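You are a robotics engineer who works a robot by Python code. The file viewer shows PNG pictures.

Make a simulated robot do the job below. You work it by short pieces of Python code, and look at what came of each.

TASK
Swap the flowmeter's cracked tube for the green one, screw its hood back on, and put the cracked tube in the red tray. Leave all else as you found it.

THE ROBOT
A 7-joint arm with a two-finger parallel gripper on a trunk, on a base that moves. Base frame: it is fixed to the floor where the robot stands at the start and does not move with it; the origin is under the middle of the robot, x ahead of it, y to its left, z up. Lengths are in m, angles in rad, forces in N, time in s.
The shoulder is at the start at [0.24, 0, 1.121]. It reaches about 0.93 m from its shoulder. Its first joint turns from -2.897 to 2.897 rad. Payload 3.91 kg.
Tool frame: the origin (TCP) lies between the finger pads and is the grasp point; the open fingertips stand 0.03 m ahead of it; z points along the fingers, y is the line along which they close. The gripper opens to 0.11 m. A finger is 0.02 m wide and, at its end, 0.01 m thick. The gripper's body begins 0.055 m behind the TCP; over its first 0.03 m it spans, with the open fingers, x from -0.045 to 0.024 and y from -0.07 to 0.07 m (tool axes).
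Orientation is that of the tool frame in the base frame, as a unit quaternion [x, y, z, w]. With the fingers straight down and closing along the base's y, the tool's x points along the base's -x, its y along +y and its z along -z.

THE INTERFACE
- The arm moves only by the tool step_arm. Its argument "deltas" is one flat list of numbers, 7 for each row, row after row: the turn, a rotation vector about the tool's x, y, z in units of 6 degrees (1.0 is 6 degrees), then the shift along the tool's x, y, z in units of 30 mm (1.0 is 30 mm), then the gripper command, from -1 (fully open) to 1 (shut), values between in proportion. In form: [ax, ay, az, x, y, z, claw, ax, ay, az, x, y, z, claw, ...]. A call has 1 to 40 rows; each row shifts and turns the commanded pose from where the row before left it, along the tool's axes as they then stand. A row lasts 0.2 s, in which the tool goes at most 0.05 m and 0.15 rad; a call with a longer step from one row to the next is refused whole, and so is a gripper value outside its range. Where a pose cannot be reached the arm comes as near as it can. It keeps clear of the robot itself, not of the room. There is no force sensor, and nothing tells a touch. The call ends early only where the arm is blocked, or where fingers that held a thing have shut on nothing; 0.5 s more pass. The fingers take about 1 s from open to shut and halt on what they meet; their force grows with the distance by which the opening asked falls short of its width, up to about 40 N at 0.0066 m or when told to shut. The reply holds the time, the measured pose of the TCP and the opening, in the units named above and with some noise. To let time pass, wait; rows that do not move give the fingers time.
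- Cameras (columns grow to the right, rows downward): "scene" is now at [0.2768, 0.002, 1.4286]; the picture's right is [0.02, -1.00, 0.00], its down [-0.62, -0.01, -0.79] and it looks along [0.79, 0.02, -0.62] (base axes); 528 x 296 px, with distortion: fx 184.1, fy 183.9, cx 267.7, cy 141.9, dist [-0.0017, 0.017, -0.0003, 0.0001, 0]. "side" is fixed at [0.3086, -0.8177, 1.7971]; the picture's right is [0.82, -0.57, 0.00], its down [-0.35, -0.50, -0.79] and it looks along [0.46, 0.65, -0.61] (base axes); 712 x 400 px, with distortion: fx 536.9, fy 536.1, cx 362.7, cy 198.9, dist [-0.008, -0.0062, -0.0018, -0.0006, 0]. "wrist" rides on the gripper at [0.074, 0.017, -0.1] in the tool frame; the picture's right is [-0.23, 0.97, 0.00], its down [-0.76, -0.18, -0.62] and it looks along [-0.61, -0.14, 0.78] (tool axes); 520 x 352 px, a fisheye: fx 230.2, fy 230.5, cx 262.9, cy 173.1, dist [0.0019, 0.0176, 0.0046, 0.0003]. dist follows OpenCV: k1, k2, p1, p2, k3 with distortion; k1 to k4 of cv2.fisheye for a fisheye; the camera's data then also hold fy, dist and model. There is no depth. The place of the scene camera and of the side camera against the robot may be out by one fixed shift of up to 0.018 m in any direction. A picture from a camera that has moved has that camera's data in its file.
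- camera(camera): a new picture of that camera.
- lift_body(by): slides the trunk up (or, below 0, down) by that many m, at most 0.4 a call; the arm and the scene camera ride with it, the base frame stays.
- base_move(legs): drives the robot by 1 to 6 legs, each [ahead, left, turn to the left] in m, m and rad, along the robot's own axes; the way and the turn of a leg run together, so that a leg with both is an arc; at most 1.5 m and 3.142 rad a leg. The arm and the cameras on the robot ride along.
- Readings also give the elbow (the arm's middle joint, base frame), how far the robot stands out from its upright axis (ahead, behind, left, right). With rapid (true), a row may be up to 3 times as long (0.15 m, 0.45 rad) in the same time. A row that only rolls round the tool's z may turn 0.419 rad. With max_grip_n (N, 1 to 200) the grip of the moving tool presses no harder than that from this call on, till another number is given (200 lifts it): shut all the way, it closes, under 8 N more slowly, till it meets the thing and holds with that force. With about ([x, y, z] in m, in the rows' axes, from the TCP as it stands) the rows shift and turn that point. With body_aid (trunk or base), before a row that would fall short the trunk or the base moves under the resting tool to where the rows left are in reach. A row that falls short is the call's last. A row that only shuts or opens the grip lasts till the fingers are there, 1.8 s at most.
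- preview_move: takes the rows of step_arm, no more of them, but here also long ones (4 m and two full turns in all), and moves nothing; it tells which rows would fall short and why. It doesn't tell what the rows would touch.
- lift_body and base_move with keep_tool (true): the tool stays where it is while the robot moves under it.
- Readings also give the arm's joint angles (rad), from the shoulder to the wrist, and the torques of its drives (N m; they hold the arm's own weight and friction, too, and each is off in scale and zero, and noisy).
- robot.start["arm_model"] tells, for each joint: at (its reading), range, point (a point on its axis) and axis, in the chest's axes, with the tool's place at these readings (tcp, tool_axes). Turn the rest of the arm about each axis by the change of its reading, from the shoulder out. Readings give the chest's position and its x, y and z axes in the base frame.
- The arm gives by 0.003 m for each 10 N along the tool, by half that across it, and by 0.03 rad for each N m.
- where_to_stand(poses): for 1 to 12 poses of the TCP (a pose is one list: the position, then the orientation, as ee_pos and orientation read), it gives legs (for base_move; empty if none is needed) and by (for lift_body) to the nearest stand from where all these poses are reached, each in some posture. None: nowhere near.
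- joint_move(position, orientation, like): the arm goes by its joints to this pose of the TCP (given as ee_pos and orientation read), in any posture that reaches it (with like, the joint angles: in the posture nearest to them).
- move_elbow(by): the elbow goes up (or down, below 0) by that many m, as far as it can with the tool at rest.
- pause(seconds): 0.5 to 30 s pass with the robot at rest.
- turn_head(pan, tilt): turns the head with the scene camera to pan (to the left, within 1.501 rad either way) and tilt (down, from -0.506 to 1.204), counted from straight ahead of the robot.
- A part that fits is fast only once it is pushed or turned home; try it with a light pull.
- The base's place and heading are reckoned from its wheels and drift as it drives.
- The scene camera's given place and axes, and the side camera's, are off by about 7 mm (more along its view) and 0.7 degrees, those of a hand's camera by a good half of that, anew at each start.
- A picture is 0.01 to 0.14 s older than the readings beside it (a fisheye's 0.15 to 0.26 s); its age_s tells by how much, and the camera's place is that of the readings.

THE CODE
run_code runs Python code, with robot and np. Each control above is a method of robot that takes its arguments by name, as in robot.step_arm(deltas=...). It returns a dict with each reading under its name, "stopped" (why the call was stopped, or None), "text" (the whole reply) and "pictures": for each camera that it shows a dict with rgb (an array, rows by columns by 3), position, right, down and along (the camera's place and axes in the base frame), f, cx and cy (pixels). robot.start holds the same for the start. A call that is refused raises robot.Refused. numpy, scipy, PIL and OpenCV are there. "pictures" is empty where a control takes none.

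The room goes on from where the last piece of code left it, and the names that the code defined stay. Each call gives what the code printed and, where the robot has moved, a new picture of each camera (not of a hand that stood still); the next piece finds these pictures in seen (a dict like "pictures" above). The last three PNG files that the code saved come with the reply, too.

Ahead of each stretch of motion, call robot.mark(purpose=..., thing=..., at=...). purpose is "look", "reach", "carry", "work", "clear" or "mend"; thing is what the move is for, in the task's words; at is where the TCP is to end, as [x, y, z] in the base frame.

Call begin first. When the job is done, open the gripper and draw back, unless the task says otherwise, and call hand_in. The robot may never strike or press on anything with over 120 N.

Request:
begin()

```text
The code runs in /workdir/runs/start0.
time: 0.0
ee_pos: [0.5759, 0.2482, 1.1322]
orientation: [0.0, 1.0, 0.0, 0.0]
grip_width: 0.1103
joint angles: [-1.588, 1.703, 1.075, 1.923, 1.253, 1.977, 2.707]
joint torques: [1.24, 14.8, -6.07, -0.5, -0.11, -0.22, -0.07]
elbow: [0.2668, 0.3529, 1.1829]
trunk travel left (down, up): [-0.636, 0.047]
robot x, y, heading: [-0.0002, -0.0011, 0.003]
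stands out: [0.623, 0.34, 0.422, 0.34]
chest position: [0.1413, -0.0007, 1.1201]
chest axes: [[1.0, 0.0, 0.0], [0.0, 1.0, 0.0], [0.0, 0.0, 1.0]]
head pan, tilt: [0.019, 0.665]
at 0 s; pictures: scene, wrist, side
```

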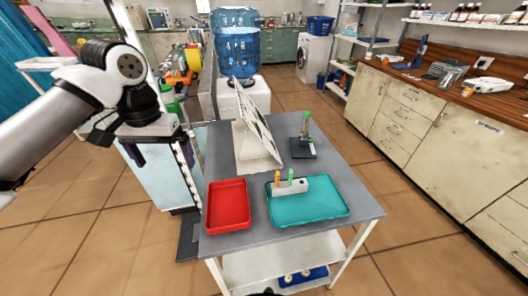

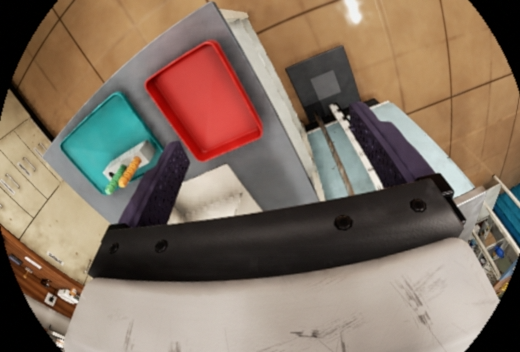

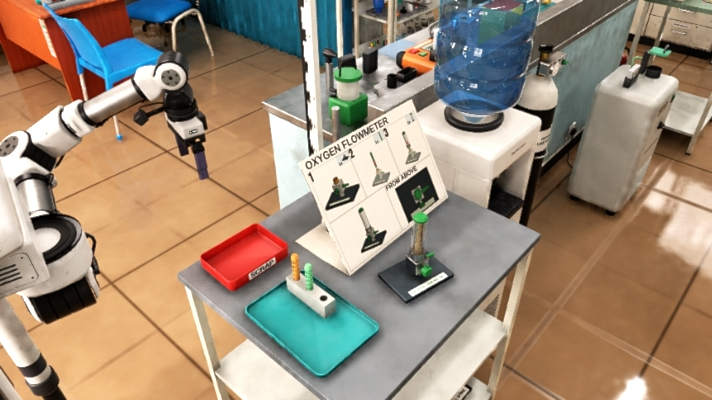

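```python
from PIL import Image
import cv2
print(robot.start.keys())
print(robot.start['arm_model'])
P=robot.start['pictures']
for k in P: print(k,{a:b for a,b in P[k].items() if a!='rgb'})
def crop(p,box,s,name):
    im=Image.fromarray(p['rgb'] if isinstance(p,dict) else p).crop(box); im=im.resize((im.width*s,im.height*s),Image.BICUBIC); im.save(name)
crop(P['side'],(280,90,470,310),5,'a.png')
crop(P['side'],(370,195,470,310),9,'b.png')
crop(P['scene'],(220,70,360,240),6,'c.png')
```

```text
dict_keys(['stopped', 'text', 'time', 'ee_pos', 'orientation', 'grip_width', 'joint angles', 'joint torques', 'elbow', 'trunk travel left (down, up)', 'robot x, y, heading', 'stands out', 'chest position', 'chest axes', 'head pan, tilt', 'pictures', 'arm_model'])
{'at': [-1.58895, 1.70292, 1.07547, 1.92405, 1.2535, 1.97798, 2.70648], 'range': [[-2.86234, 2.86234], [-1.15192, 2.16421], [-2.56563, 2.56563], [0.03491, 2.56563], [-2.86234, 2.86234], [-2.00713, 2.00713], [-3.00197, 3.00197]], 'point': [[0.1, 0.0, 0.1], [0.1, 0.0, 0.0], [0.0981, 0.107, 0.0142], [0.1246, 0.3552, 0.064], [0.2307, 0.3429, 0.1198], [0.4345, 0.2482, 0.2169], [0.4345, 0.2482, 0.1469]], 'axis': [[0.0, 0.0, -1.0], [0.9998, 0.0182, 0.0], [-0.018, 0.9911, 0.1317], [0.4732, 0.1245, -0.8721], [0.8326, -0.3866, 0.3965], [0.4211, 0.907, 0.0001], [0.0005, -0.0002, -1.0]], 'slides': [False, False, False, False, False, False, False], 'tcp': [0.4346, 0.2482, 0.0119], 'tool_axes': [[-1.0, -0.0004, -0.0005], [-0.0004, 1.0, -0.0002], [0.0005, -0.0002, -1.0]]}
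scene {'position': array([0.2768, 0.002 , 1.4286]), 'right': array([ 0.0193, -0.9998,  0.    ]), 'down': array([-0.6173, -0.0119, -0.7866]), 'along': array([ 0.7865,  0.0152, -0.6174]), 'f': 184.1, 'cx': 267.7, 'cy': 141.9, 'fy': 183.9, 'dist': array([-0.0017,  0.017 , -0.0003,  0.0001,  0.    ]), 'model': 'radial', 'age_s': 0.02}
wrist {'position': array([0.5014, 0.2659, 1.2339]), 'right': array([0.2266, 0.974 , 0.    ]), 'down': array([ 0.762 , -0.1772,  0.6228]), 'along': array([ 0.6067, -0.1412, -0.7823]), 'f': 230.2, 'cx': 262.9, 'cy': 173.1, 'fy': 230.5, 'dist': array([0.0019, 0.0176, 0.0046, 0.0003]), 'model': 'fisheye', 'age_s': 0.174}
side {'position': array([ 0.3086, -0.8177,  1.7971]), 'right': array([ 0.8189, -0.574 ,  0.    ]), 'down': array([-0.3487, -0.4974, -0.7943]), 'along': array([ 0.4559,  0.6505, -0.6075]), 'f': 536.9, 'cx': 362.7, 'cy': 198.9, 'fy': 536.1, 'dist': array([-0.008 , -0.0062, -0.0018, -0.0006,  0.    ]), 'model': 'radial', 'age_s': 0.054}
at 0 s; pictures: a.png, b.png, c.png
```

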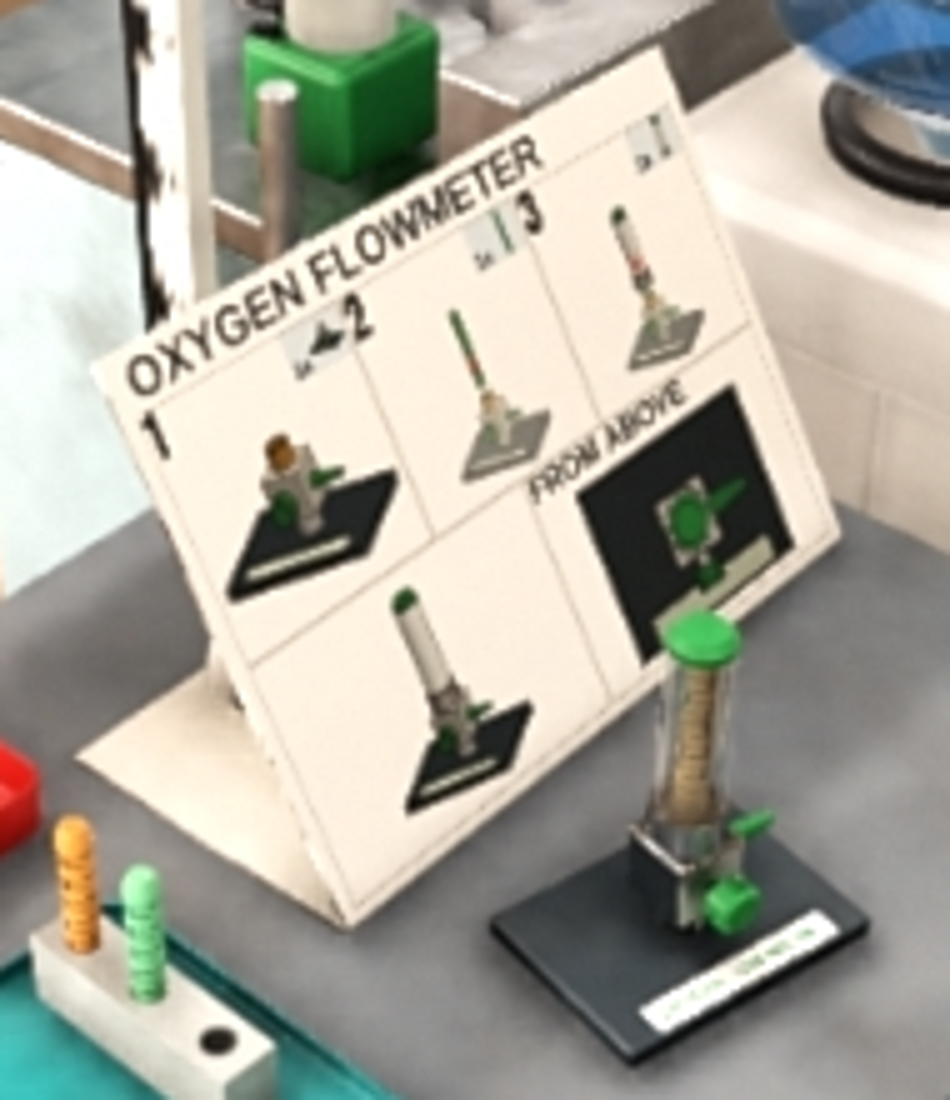

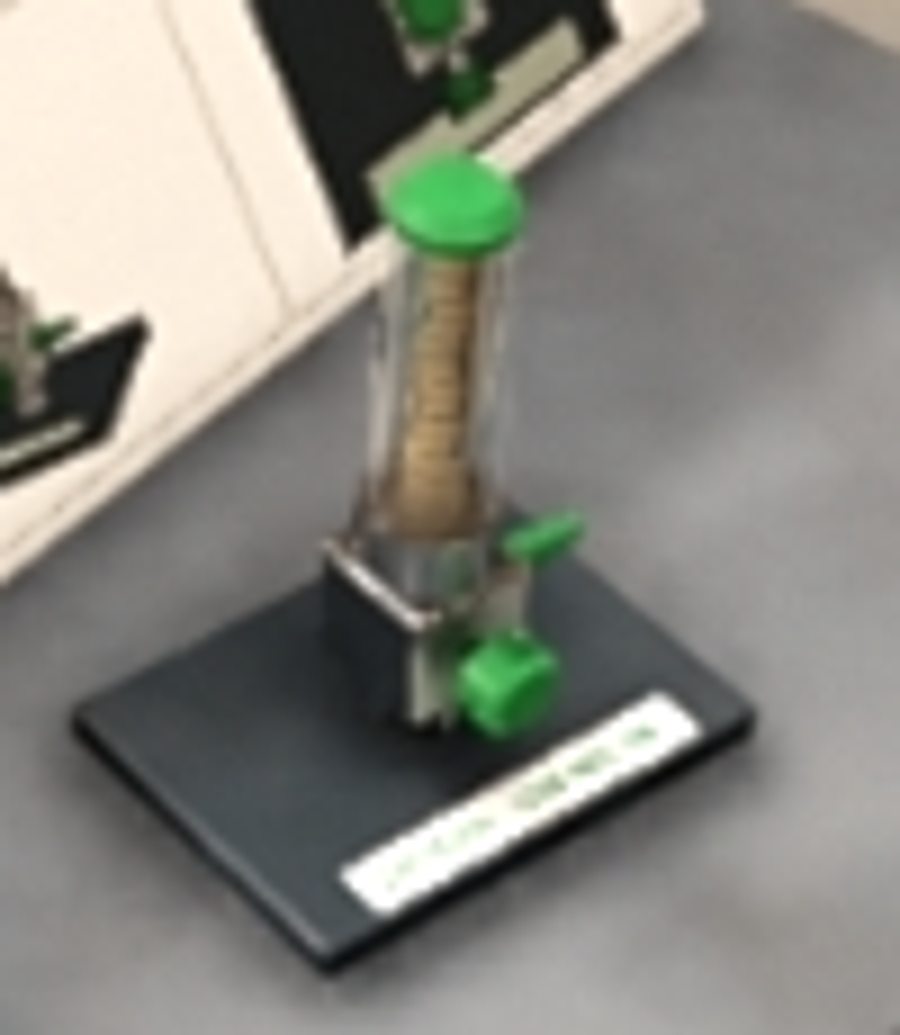

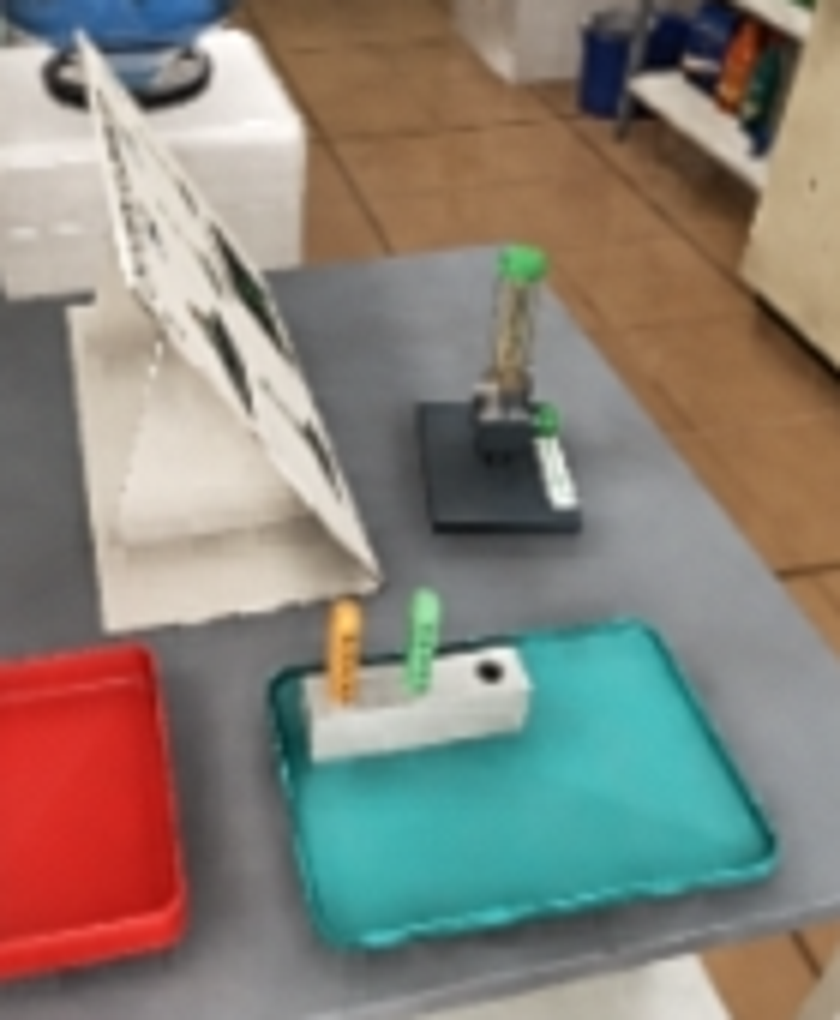

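```python
from scipy.spatial.transform import Rotation as Rot
def avg(cam,n=8):
    ps=[robot.camera(camera=cam)['pictures'][cam] for _ in range(n)]
    p=dict(ps[-1]); p['rgb']=np.mean([q['rgb'].astype(float) for q in ps],0).round().astype(np.uint8)
    for k in ['position','right','down','along']: p[k]=np.mean([q[k] for q in ps],0)
    return p
def KD(p): return np.array([[p['f'],0,p['cx']],[0,p['fy'],p['cy']],[0,0,1.]]),np.array(p['dist'],float)
def Rc(p): return np.array([p['right'],p['down'],p['along']]).T
def ray(p,uv):
    K,D=KD(p); a=np.array(uv,float).reshape(1,1,2)
    n=(cv2.fisheye.undistortPoints(a,K,D) if p['model']=='fisheye' else cv2.undistortPoints(a,K,D)).ravel()
    d=Rc(p)@np.array([n[0],n[1],1]); return np.array(p['position']),d/np.linalg.norm(d)
def proj(p,X):
    K,D=KD(p); X=np.atleast_2d(np.array(X,float)); c=(X-p['position'])@Rc(p)
    if p['model']=='fisheye': return cv2.fisheye.projectPoints(c.reshape(-1,1,3),np.zeros(3),np.zeros(3),K,D)[0].reshape(-1,2)
    return cv2.projectPoints(c,np.zeros(3),np.zeros(3),K,D)[0].reshape(-1,2)
def tri(obs):
    A=np.zeros((3,3));b=np.zeros(3);rs=[ray(p,uv) for p,uv in obs]
    for o,d in rs:
        M=np.eye(3)-np.outer(d,d);A+=M;b+=M@o
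    X=np.linalg.solve(A,b); return X.round(4),[round(float(np.linalg.norm(np.cross(X-o,d))),4) for o,d in rs]
def onz(p,uv,z):
    o,d=ray(p,uv); return (o+d*(z-o[2])/d[2]).round(4)
S0=avg('side',12);C0=avg('scene',12);W0=avg('wrist',12)
def crop(p,box,s,name,grid=True):
    from PIL import ImageDraw
    im=Image.fromarray(p['rgb'] if isinstance(p,dict) else p).crop(box); im=im.resize((im.width*s,im.height*s),Image.LANCZOS)
    if grid:
        d=ImageDraw.Draw(im); st=10 if s>=5 else 20
        for u in range((box[0]//st+1)*st,box[2],st):
            x=(u-box[0]+.5)*s; d.line([x,0,x,8],fill='red'); d.text((x-8,9),str(u),fill='red')
        for v in range((box[1]//st+1)*st,box[3],st):
            y=(v-box[1]+.5)*s; d.line([0,y,8,y],fill='red'); d.text((10,y-5),str(v),fill='red')
    im.save(name); return im
crop(S0,(290,95,455,280),6,'a.png')
crop(S0,(240,240,390,385),7,'b.png')
crop(S0,(370,195,470,310),9,'c.png')
def un(box,s,x,y): return (box[0]+x/s-.5,box[1]+y/s-.5)
sb=(370,195);cb=(220,70);ab=(280,90)
print('hoodtop',tri([(S0,un(sb,9,453,198)),(C0,un(cb,6,522,260))]))
print('plate c',tri([(S0,un(sb,9,75,718)),(C0,un(cb,6,434,522))]))
print('plate c',tri([(S0,un(sb,9,328,958)),(C0,un(cb,6,581,520))]))
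print('green top',tri([(S0,un(ab,5,141,878)),(C0,un(cb,6,426,597))]))
print('orange top',tri([(S0,un(ab,5,73,828)),(C0,un(cb,6,345,607))]))
print('hole',tri([(S0,un(ab,5,216,1041)),(C0,un(cb,6,490,670))]))
print('card corner',tri([(S0,un(ab,5,350,928)),(C0,un(cb,6,381,582))]))
print('card top',tri([(S0,un(ab,5,92,368)),(C0,un(cb,6,130,280))]))
print('card top2',tri([(S0,un(ab,5,658,47)),(C0,un(cb,6,80,32))]))
print('table',tri([(S0,(178,274)),(C0,(198,256))]),tri([(S0,(540,234)),(C0,(305,110.5))]))
```

```text
hoodtop (array([ 0.9345, -0.1439,  1.0581]), [0.0051, 0.0051])
plate c (array([ 0.8631, -0.0935,  0.8814]), [0.0067, 0.0067])
plate c (array([ 0.8643, -0.1993,  0.8837]), [0.007, 0.007])
green top (array([ 0.6931, -0.0662,  0.9838]), [0.0054, 0.0054])
orange top (array([ 0.6844, -0.022 ,  0.984 ]), [0.0056, 0.0056])
hole (array([ 0.7009, -0.1096,  0.9146]), [0.0054, 0.0054])
card corner (array([ 0.8089, -0.0528,  0.8754]), [0.0061, 0.0061])
card top (array([0.7689, 0.091 , 1.135 ]), [0.0063, 0.0063])
card top2 (array([1.172 , 0.1866, 1.1326]), [0.0024, 0.0024])
table (array([0.4758, 0.198 , 0.8616]), [0.0049, 0.0049]) (array([ 1.3035, -0.2126,  0.8702]), [0.0045, 0.0045])
at 0 s; pictures: a.png, b.png, c.png
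```

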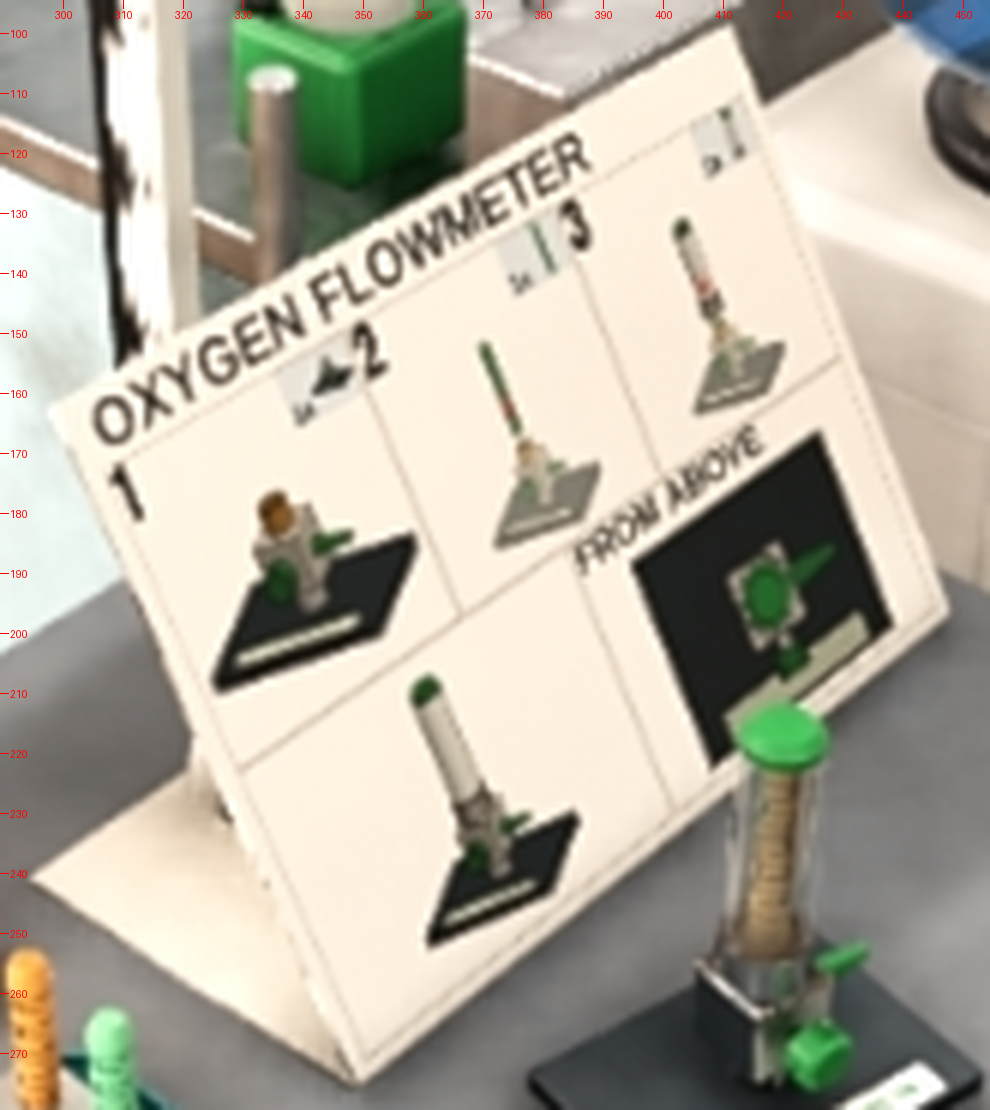

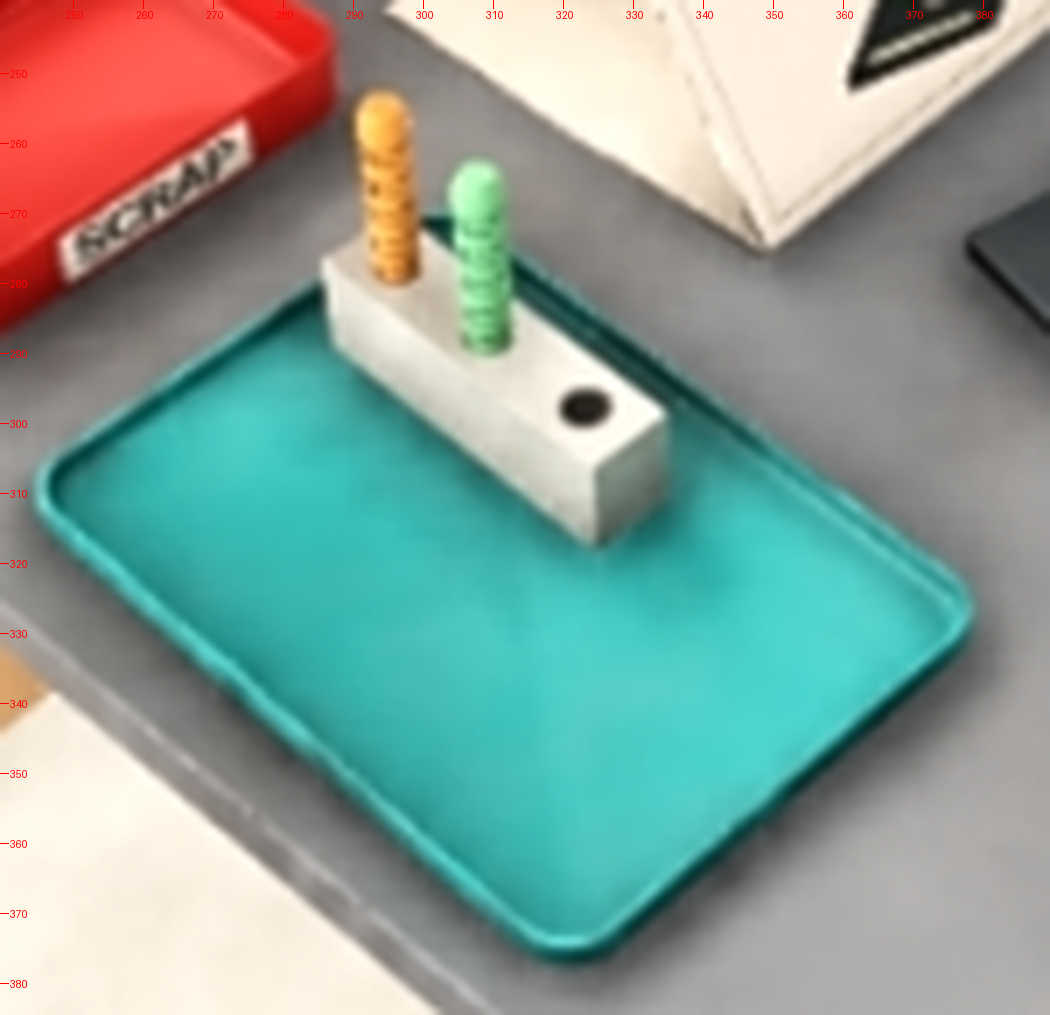

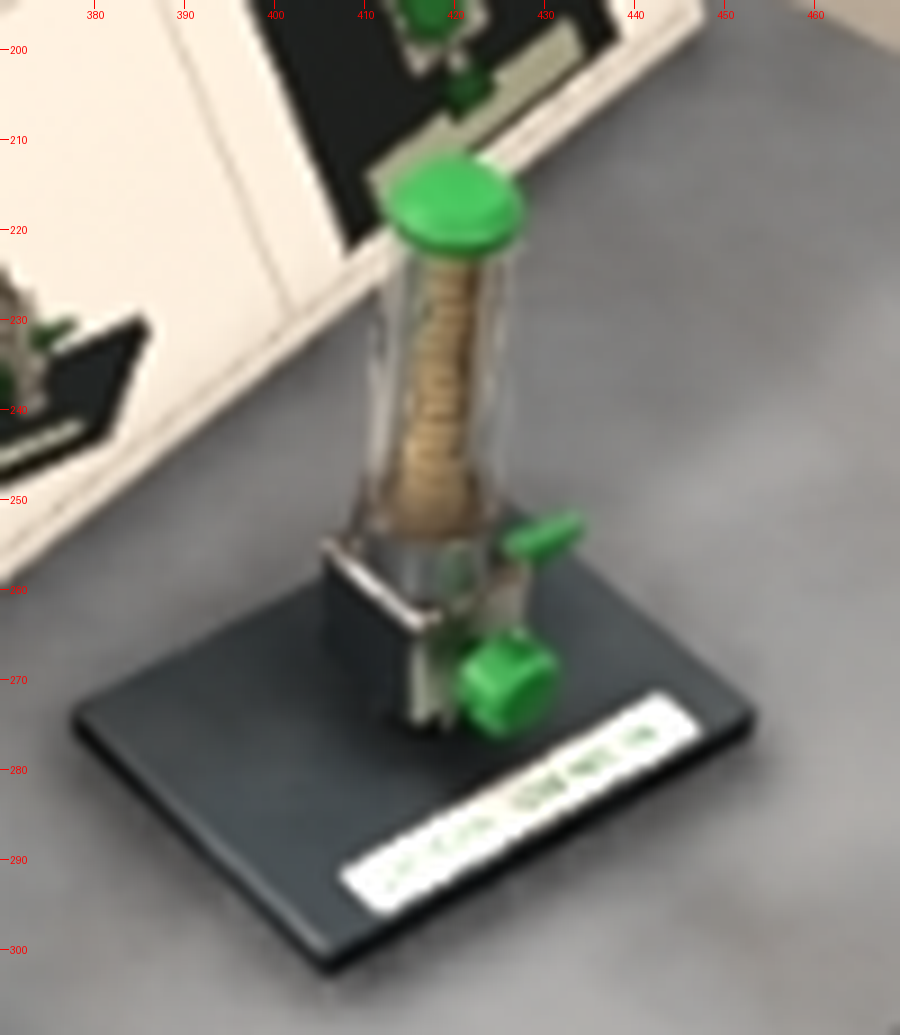

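```python
AM=robot.start['arm_model']
def Rdown(yaw):  # yaw=0: start orientation; turned about base z
    return Rot.from_euler('z',yaw)*Rot.from_quat([0,1,0,0])
poses=[[0.935,-0.145,1.04]+list(Rdown(0).as_quat()),[0.935,-0.145,1.19]+list(Rdown(0).as_quat()),[0.69,-0.066,0.98]+list(Rdown(0).as_quat()),[0.6,0.1,0.92]+list(Rdown(0).as_quat())]
print(robot.where_to_stand(poses=poses)['text'])
for n,uv in dict(fl=(198,256),fr=(386,214),br=(305,110.5)).items(): print(n,onz(C0,uv,0.868))
for n,uv in dict(r1=(201,256),r2=(256,223),r3=(288,245),r4=(232,282)).items(): print(n,onz(S0,uv,0.90))
for n,uv in dict(r1=(205,229),r2=(208,182),r3=(246,177),r4=(251,221)).items(): print(n,onz(C0,uv,0.90))
for z in (0.1,0.2,0.3): print(z,onz(C0,(268,289),z))
crop(C0,(180,190,400,296),5,'a.png')
crop(S0,(0,30,260,400),3,'b.png')
crop(W0,(0,0,520,352),2,'c.png')
```

```text
legs: [[0.15, -0.075, 0.0]]
by: 0.0
fl [0.4786 0.1976 0.868 ]
fr [ 0.615  -0.3794  0.868 ]
br [ 1.3162 -0.213   0.868 ]
r1 [0.5313 0.1805 0.9   ]
r2 [0.6955 0.2173 0.9   ]
r3 [0.7226 0.0949 0.9   ]
r4 [0.5568 0.0576 0.9   ]
r1 [0.5373 0.1888 0.9   ]
r2 [0.7093 0.2277 0.9   ]
r3 [0.7357 0.0921 0.9   ]
r4 [0.564  0.0577 0.9   ]
0.1 [0.5922 0.0065 0.1   ]
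0.2 [0.5685 0.0061 0.2   ]
0.3 [0.5448 0.0058 0.3   ]
at 0 s; pictures: scene, wrist, side, a.png, b.png, c.png
```

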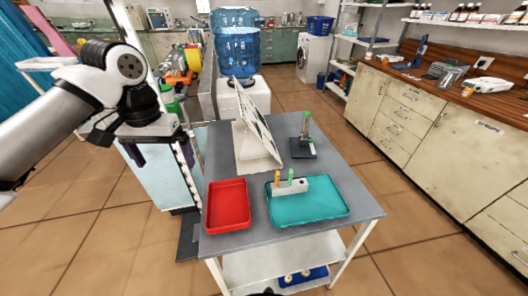

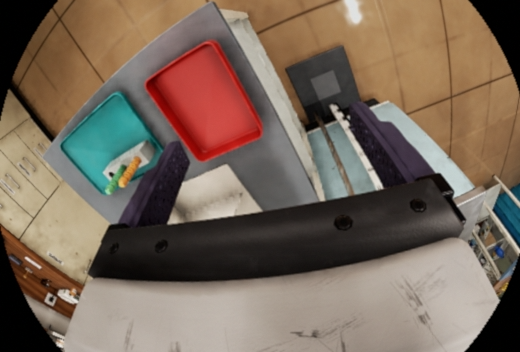

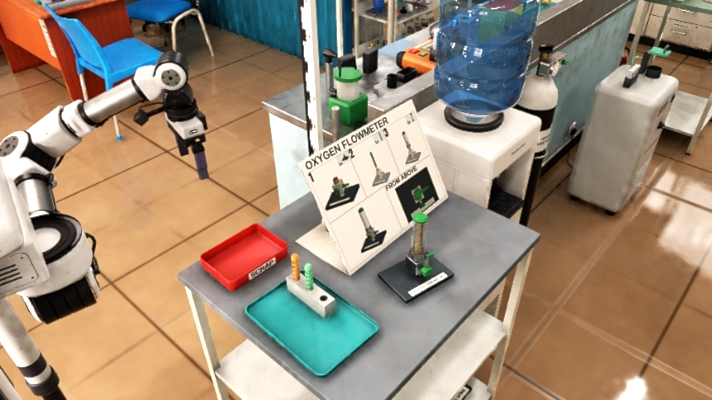

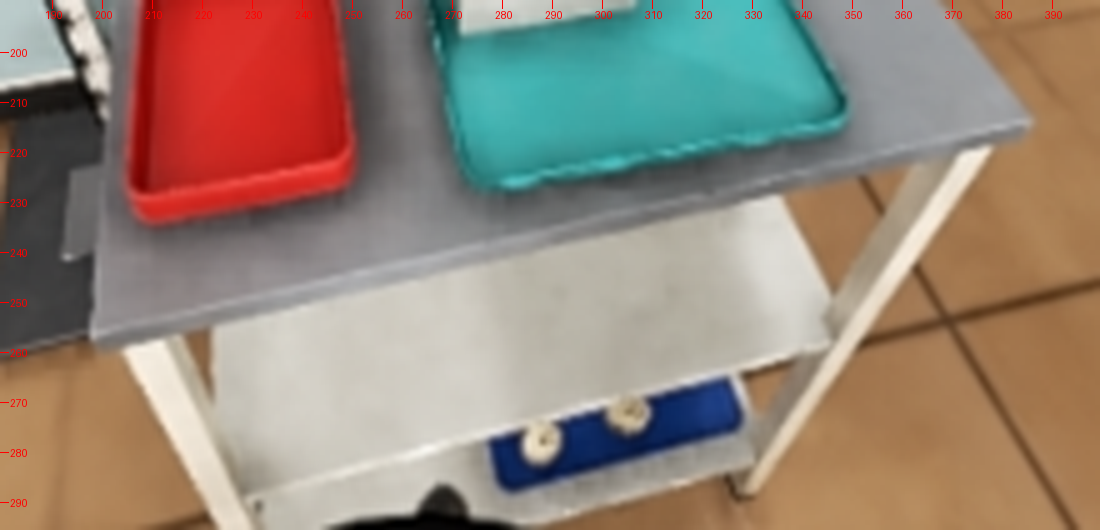

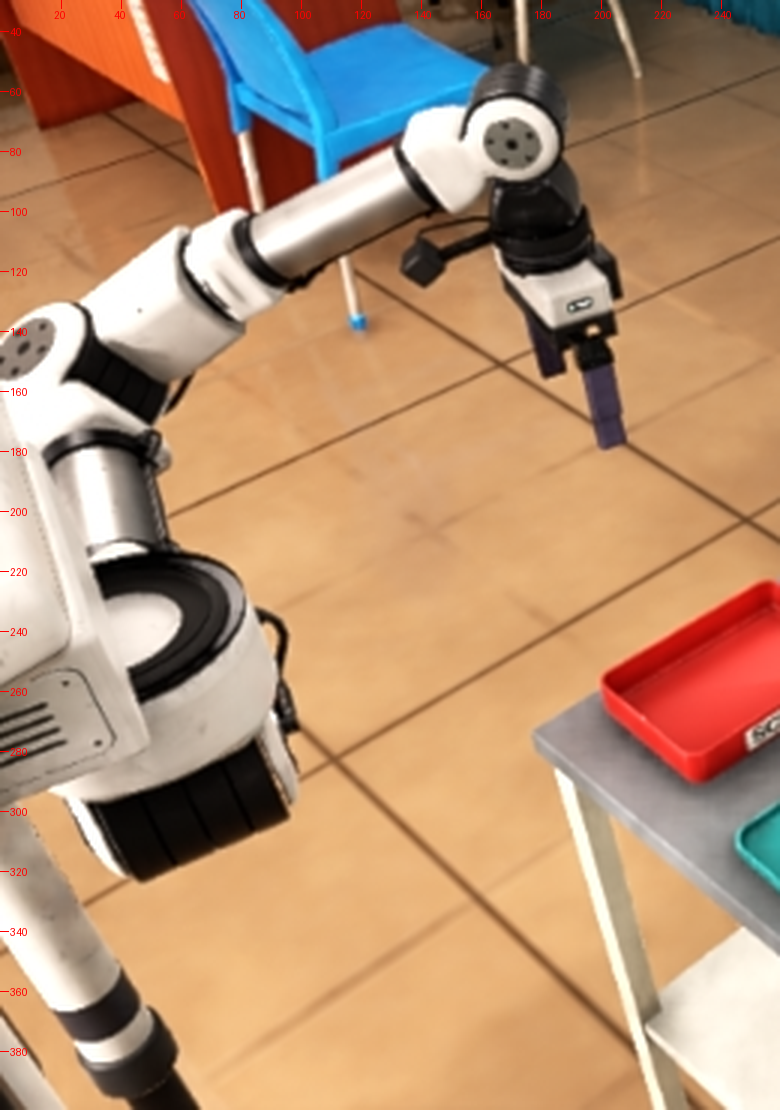

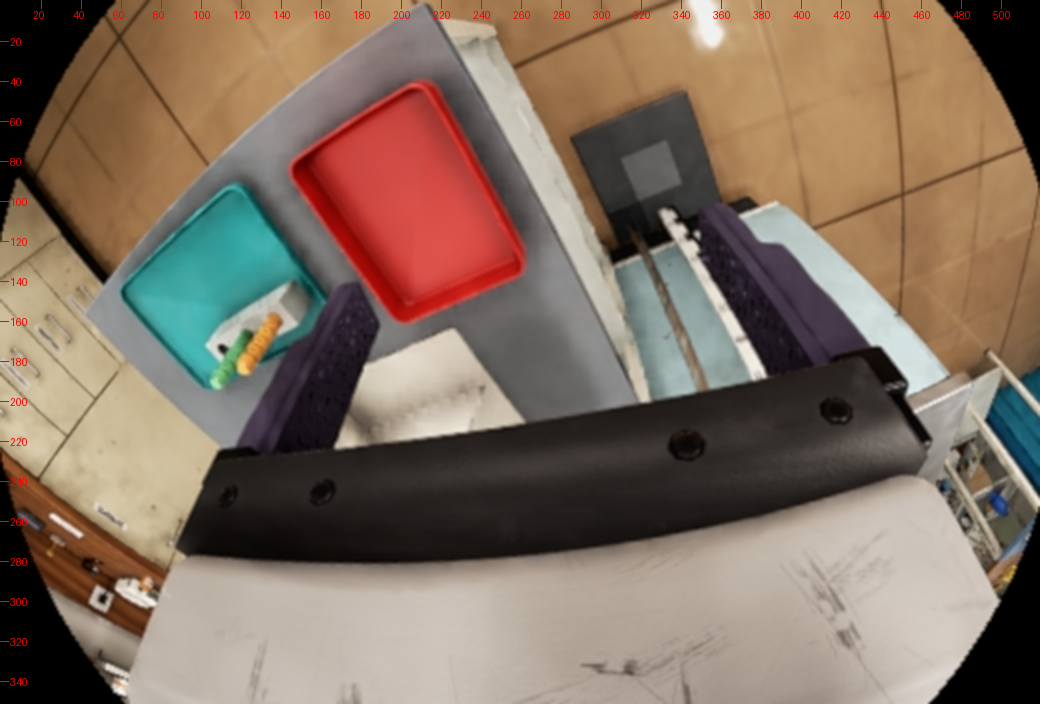

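```python
robot.mark(purpose="reach",thing="flowmeter's hood",at=[0.674,0.173,1.132])
r=robot.base_move(legs=[[0.146,-0.218,0.228]])
print(r['text'])
```

```text
time: 2.6
ee_pos: [0.6713, 0.1766, 1.1333]
orientation: [-0.116, 0.993, 0.0, 0.0]
grip_width: 0.1103
joint angles: [-1.588, 1.703, 1.075, 1.923, 1.253, 1.977, 2.707]
joint torques: [0.95, 14.75, -6.08, -1.05, -0.04, -0.22, -0.15]
elbow: [0.346, 0.2078, 1.1863]
trunk travel left (down, up): [-0.636, 0.047]
robot x, y, heading: [0.1709, -0.1944, 0.232]
stands out: [0.623, 0.34, 0.422, 0.34]
chest position: [0.3052, -0.1663, 1.1217]
chest axes: [[0.9732, 0.2299, -0.0002], [-0.2299, 0.9732, 0.0001], [0.0002, -0.0001, 1.0]]
head pan, tilt: [0.019, 0.665]
at 3 s; pictures: scene, wrist, side
```

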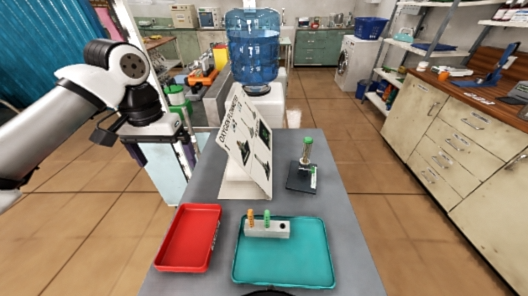

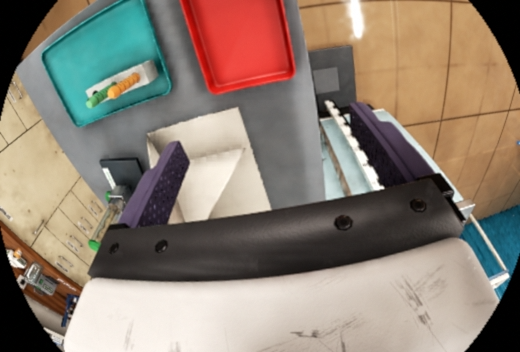

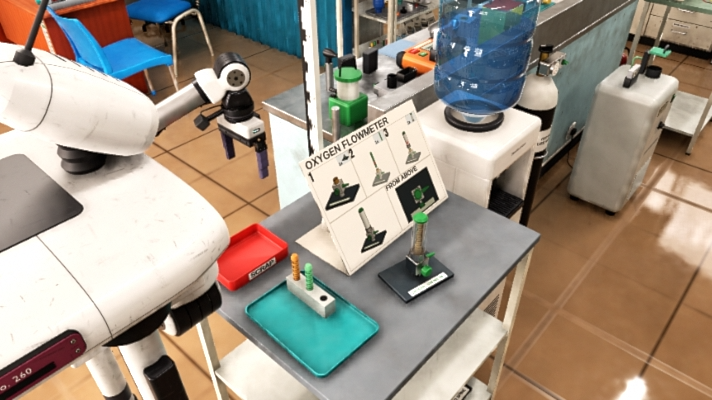

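```python
def snap(cams=('wrist','scene','side'),n=8):
    out={};rs=[]
    for cam in cams:
        R=[robot.camera(camera=cam) for _ in range(n)]; rs+=R
        ps=[x['pictures'][cam] for x in R]
        p=dict(ps[-1]); p['rgb']=np.mean([q['rgb'].astype(float) for q in ps],0).round().astype(np.uint8)
        for k in ['position','right','down','along']: p[k]=np.mean([q[k] for q in ps],0)
        p['sd']=np.std([q['position'] for q in ps],0)
        out[cam]=p
    out['rs']=rs
    return out
V1=snap()
print(V1['rs'][0]['text'], V1['rs'][0].keys()); print(V1['wrist']['sd'])
print({a:b for a,b in V1['side'].items() if a!='rgb'})
print({a:b for a,b in V1['wrist'].items() if a!='rgb'})
print(r['ee_pos'],r['orientation'])
cmdP=np.array(r['ee_pos']);cmdR=Rdown(0.232)
def rows_for(path,claw,P0=None,R0=None):
    P0=cmdP if P0 is None else P0; R0=cmdR if R0 is None else R0
    rows=[]
    for i,(P_,R_) in enumerate(path):
        c=claw[i] if hasattr(claw,'__len__') else claw
        rows+=list((R0.inv()*R_).as_rotvec()/np.radians(6))+list(R0.inv().apply(np.array(P_)-P0)/0.03)+[c]
        P0,R0=np.array(P_),R_
    return [float(x) for x in rows]
path=[([0.68,0.0,1.135],Rdown(0.1)),([0.8,-0.14,1.135],Rdown(0)),([0.93,-0.145,1.135],Rdown(-0.3)),([0.93,-0.145,1.04],Rdown(-0.3)),([0.93,-0.145,1.2],Rdown(-0.3))]
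print(robot.preview_move(deltas=rows_for(path,-1)))
crop(V1['wrist'],(30,0,310,270),4,'a.png')
crop(V1['scene'],(200,110,350,296),6,'b.png')
```

```text
taken dict_keys(['stopped', 'text', 'taken', 'pictures'])
[1.11022302e-16 2.77555756e-17 2.22044605e-16]
{'position': array([ 0.3086, -0.8176,  1.7971]), 'right': array([ 0.8189, -0.574 ,  0.    ]), 'down': array([-0.3487, -0.4974, -0.7943]), 'along': array([ 0.4559,  0.6505, -0.6075]), 'f': 536.9, 'cx': 362.7, 'cy': 198.9, 'fy': 536.1, 'dist': array([-0.008 , -0.0062, -0.0018, -0.0006,  0.    ]), 'model': 'radial', 'age_s': 0.044, 'sd': array([0.00000000e+00, 1.11022302e-16, 2.22044605e-16])}
{'position': array([0.5969, 0.1768, 1.2338]), 'right': array([-4.6e-03,  1.0e+00,  2.0e-04]), 'down': array([0.7808, 0.0035, 0.6248]), 'along': array([ 0.6248,  0.003 , -0.7808]), 'f': 230.2, 'cx': 262.9, 'cy': 173.1, 'fy': 230.5, 'dist': array([0.0019, 0.0176, 0.0046, 0.0003]), 'model': 'fisheye', 'age_s': 0.164, 'sd': array([1.11022302e-16, 2.77555756e-17, 2.22044605e-16])}
[0.6713, 0.1766, 1.1333] [-0.116, 0.993, 0.0, 0.0]
{'stopped': None, 'text': 'every row is in reach', 'every row is in reach': '', 'pictures': {}}
at 3 s; pictures: scene, wrist, side, a.png, b.png
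```

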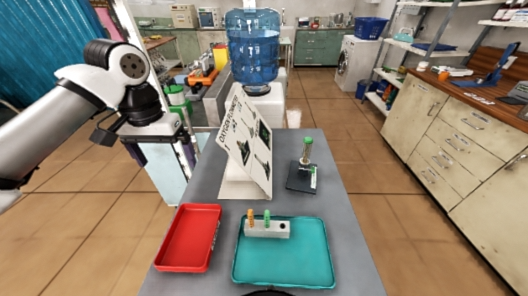

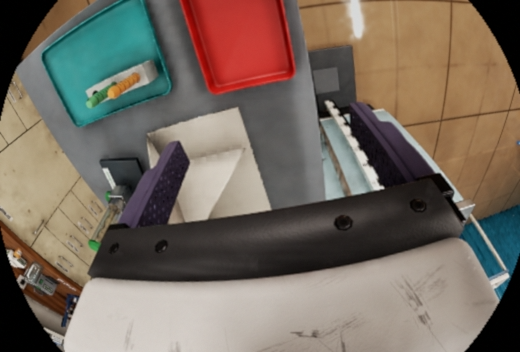

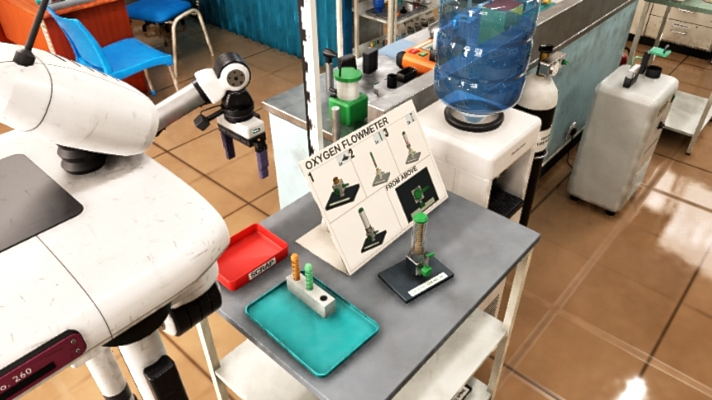

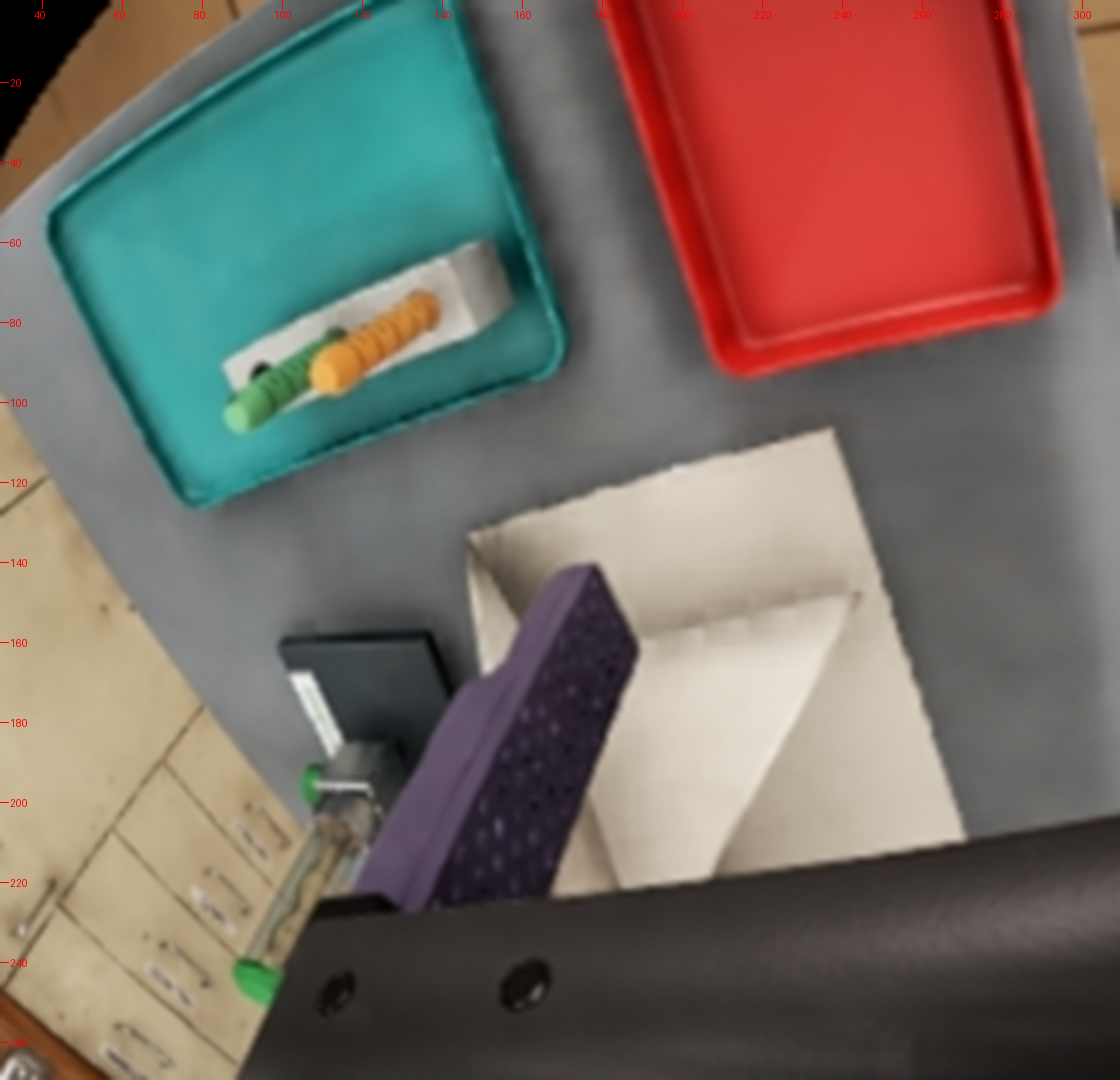

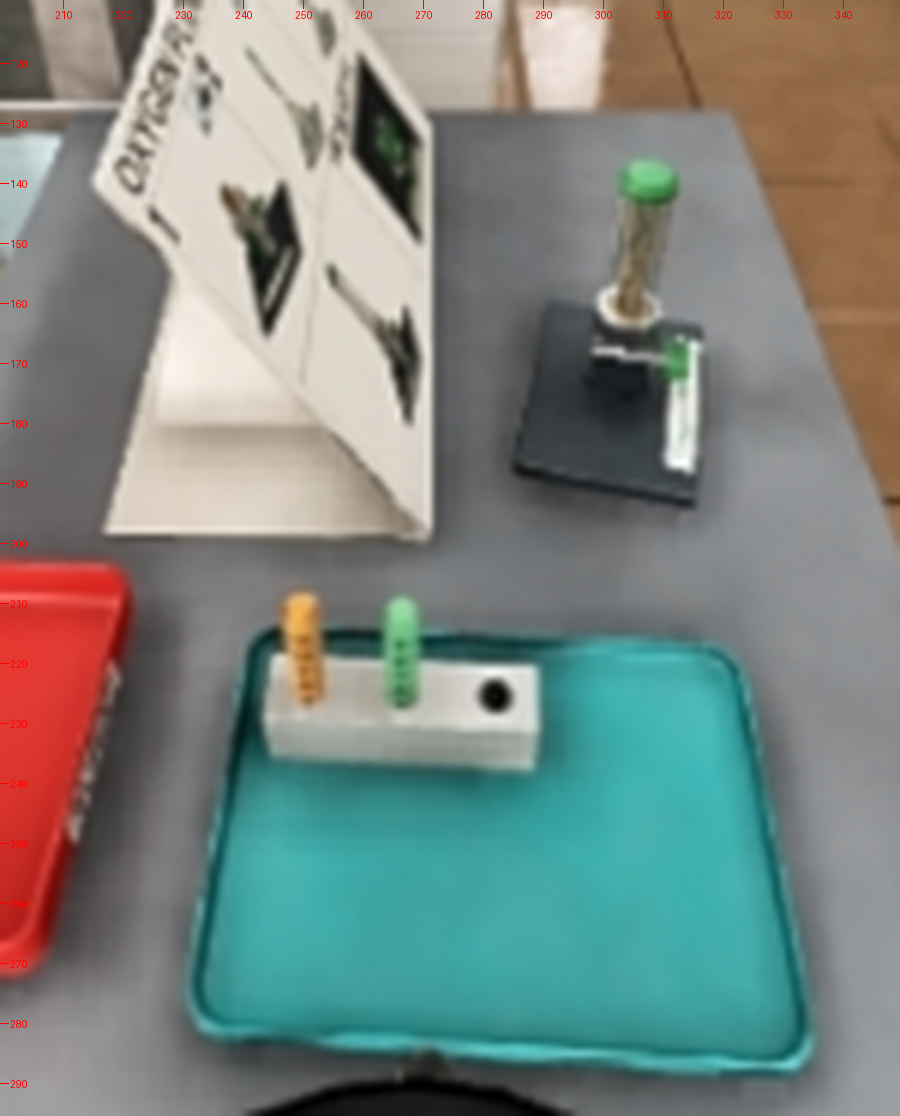

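```python
from scipy.interpolate import CubicSpline, PchipInterpolator
from scipy.spatial.transform import Slerp
cmdYaw=0.232; LOG=[]; CLAW=-1
def claw_for(w): return float(np.clip(1-2*w/0.11,-1,1))
def send(path,claw,**kw):
    global cmdP,cmdR,last,CLAW
    rows=rows_for(path,claw)
    last=robot.step_arm(deltas=rows,**kw)
    cmdP,cmdR=np.array(path[-1][0],float),path[-1][1]; CLAW=rows[-1]
    LOG.append((cmdP.copy(),cmdR,last))
    e=(Rot.from_quat(last['orientation'])*cmdR.inv()).as_rotvec()
    print('t',last['time'],'pos',last['ee_pos'],'err mm',((np.array(last['ee_pos'])-cmdP)*1000).round(1),'rot err',e.round(3),'w',last['grip_width'],'stop',last['stopped'])
    print('  q',last['joint angles'],'tau',last['joint torques'],'chest',last['chest position'])
    return last
def curve(pts,step=0.035,nmin=2,rnd=0.04):
    # polyline with rounded corners, eased at both ends
    pts=[np.array(p,float) for p in pts]; D=[pts[0]]
    for i in range(1,len(pts)-1):
        a,b,c=pts[i-1],pts[i],pts[i+1]; la,lc=np.linalg.norm(a-b),np.linalg.norm(c-b)
        rr=rnd[i-1] if hasattr(rnd,'__len__') else rnd
        p0=b+(a-b)/la*min(rr,la*(1 if i==1 else .5));p2=b+(c-b)/lc*min(rr,lc*(1 if i==len(pts)-2 else .5))
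        D+=[(1-t)**2*p0+2*t*(1-t)*b+t*t*p2 for t in np.linspace(0,1,15)]
    D.append(pts[-1]);D=np.array(D); s=np.r_[0,np.cumsum(np.linalg.norm(np.diff(D,axis=0),axis=1)+1e-12)]
    n=max(nmin,int(np.ceil(s[-1]/step))+1); w=np.ones(n)
    if n>2: w[0]=w[-1]=.5
    f=np.cumsum(w)/w.sum()
    return np.array([np.interp(f*s[-1],s,D[:,k]) for k in range(3)]).T,f
def go(pts,yaw=None,claw=None,step=0.035,rnd=0.04,**kw):
    global cmdYaw
    yaw=cmdYaw if yaw is None else yaw; claw=CLAW if claw is None else claw
    Pp,f=curve([cmdP]+list(pts),step,int(np.ceil(abs(yaw-cmdYaw)/0.14))+1,rnd)
    path=[(p,Rdown(cmdYaw+(yaw-cmdYaw)*t)) for p,t in zip(Pp,f)]
    r=send(path,claw,**kw); cmdYaw=yaw; return r
robot.mark(purpose="reach",thing="flowmeter's hood",at=[0.93,-0.145,1.04])
r=go([[0.675,0.0,1.133],[0.74,-0.07,1.125]],yaw=-0.1,rnd=0.07)
V2=snap()
crop(V2['wrist'],(100,0,400,240),4,'a.png')
```

```text
t 5.0 pos [0.7405, -0.0726, 1.1242] err mm [ 0.5 -2.6 -0.8] rot err [ 0.004 -0.     0.006] w 0.1103 stop None
  q [-1.178, 1.946, 1.138, 2.154, 1.019, 1.698, 2.375] tau [1.07, 11.49, -5.47, -2.63, -0.01, -0.33, -0.08] chest [0.3054, -0.1658, 1.1203]
at 5 s; pictures: scene, wrist, side, a.png
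```

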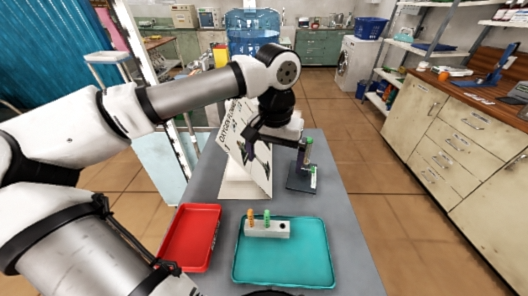

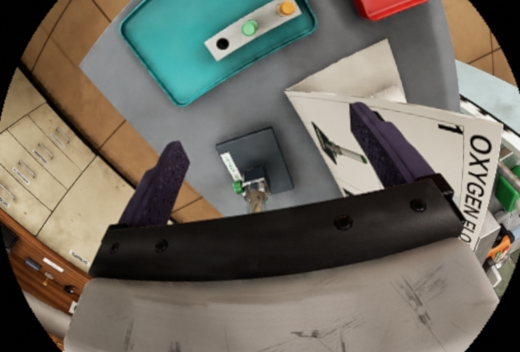

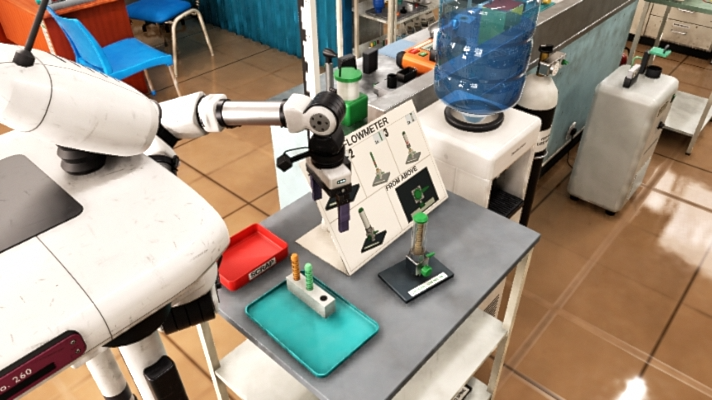

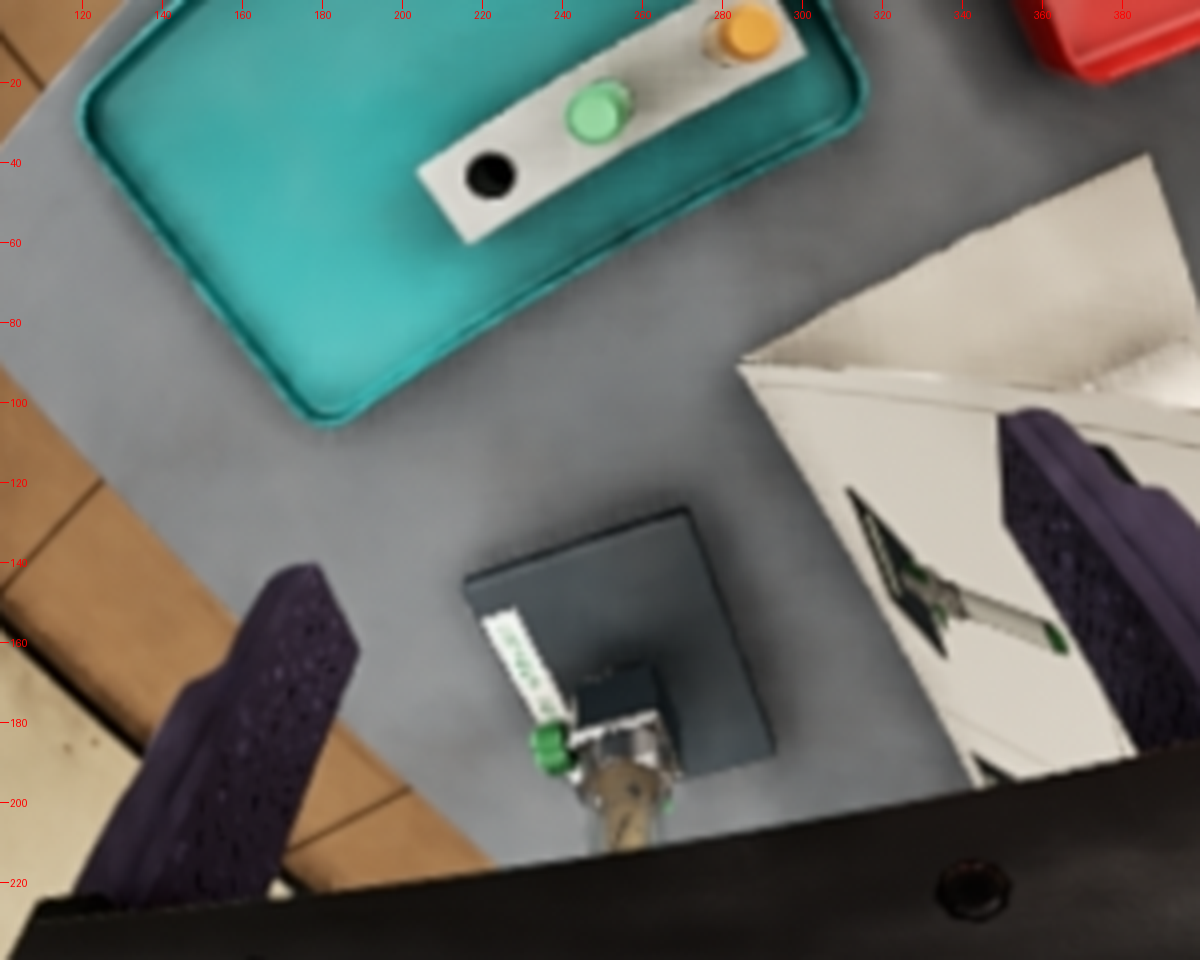

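```python
r=go([[0.885,-0.128,1.115]],yaw=-0.2)
V3=snap()
crop(V3['wrist'],(130,0,400,240),4,'a.png')
```

```text
t 6.6 pos [0.8856, -0.1302, 1.1148] err mm [ 0.6 -2.2 -0.2] rot err [ 0.002 -0.002 -0.   ] w 0.1103 stop None
  q [-0.733, 1.965, 1.384, 1.724, 1.152, 1.684, 2.524] tau [0.64, 15.22, -6.9, -1.87, 0.06, -0.3, -0.16] chest [0.3047, -0.1653, 1.1198]
at 7 s; pictures: scene, wrist, side, a.png
```

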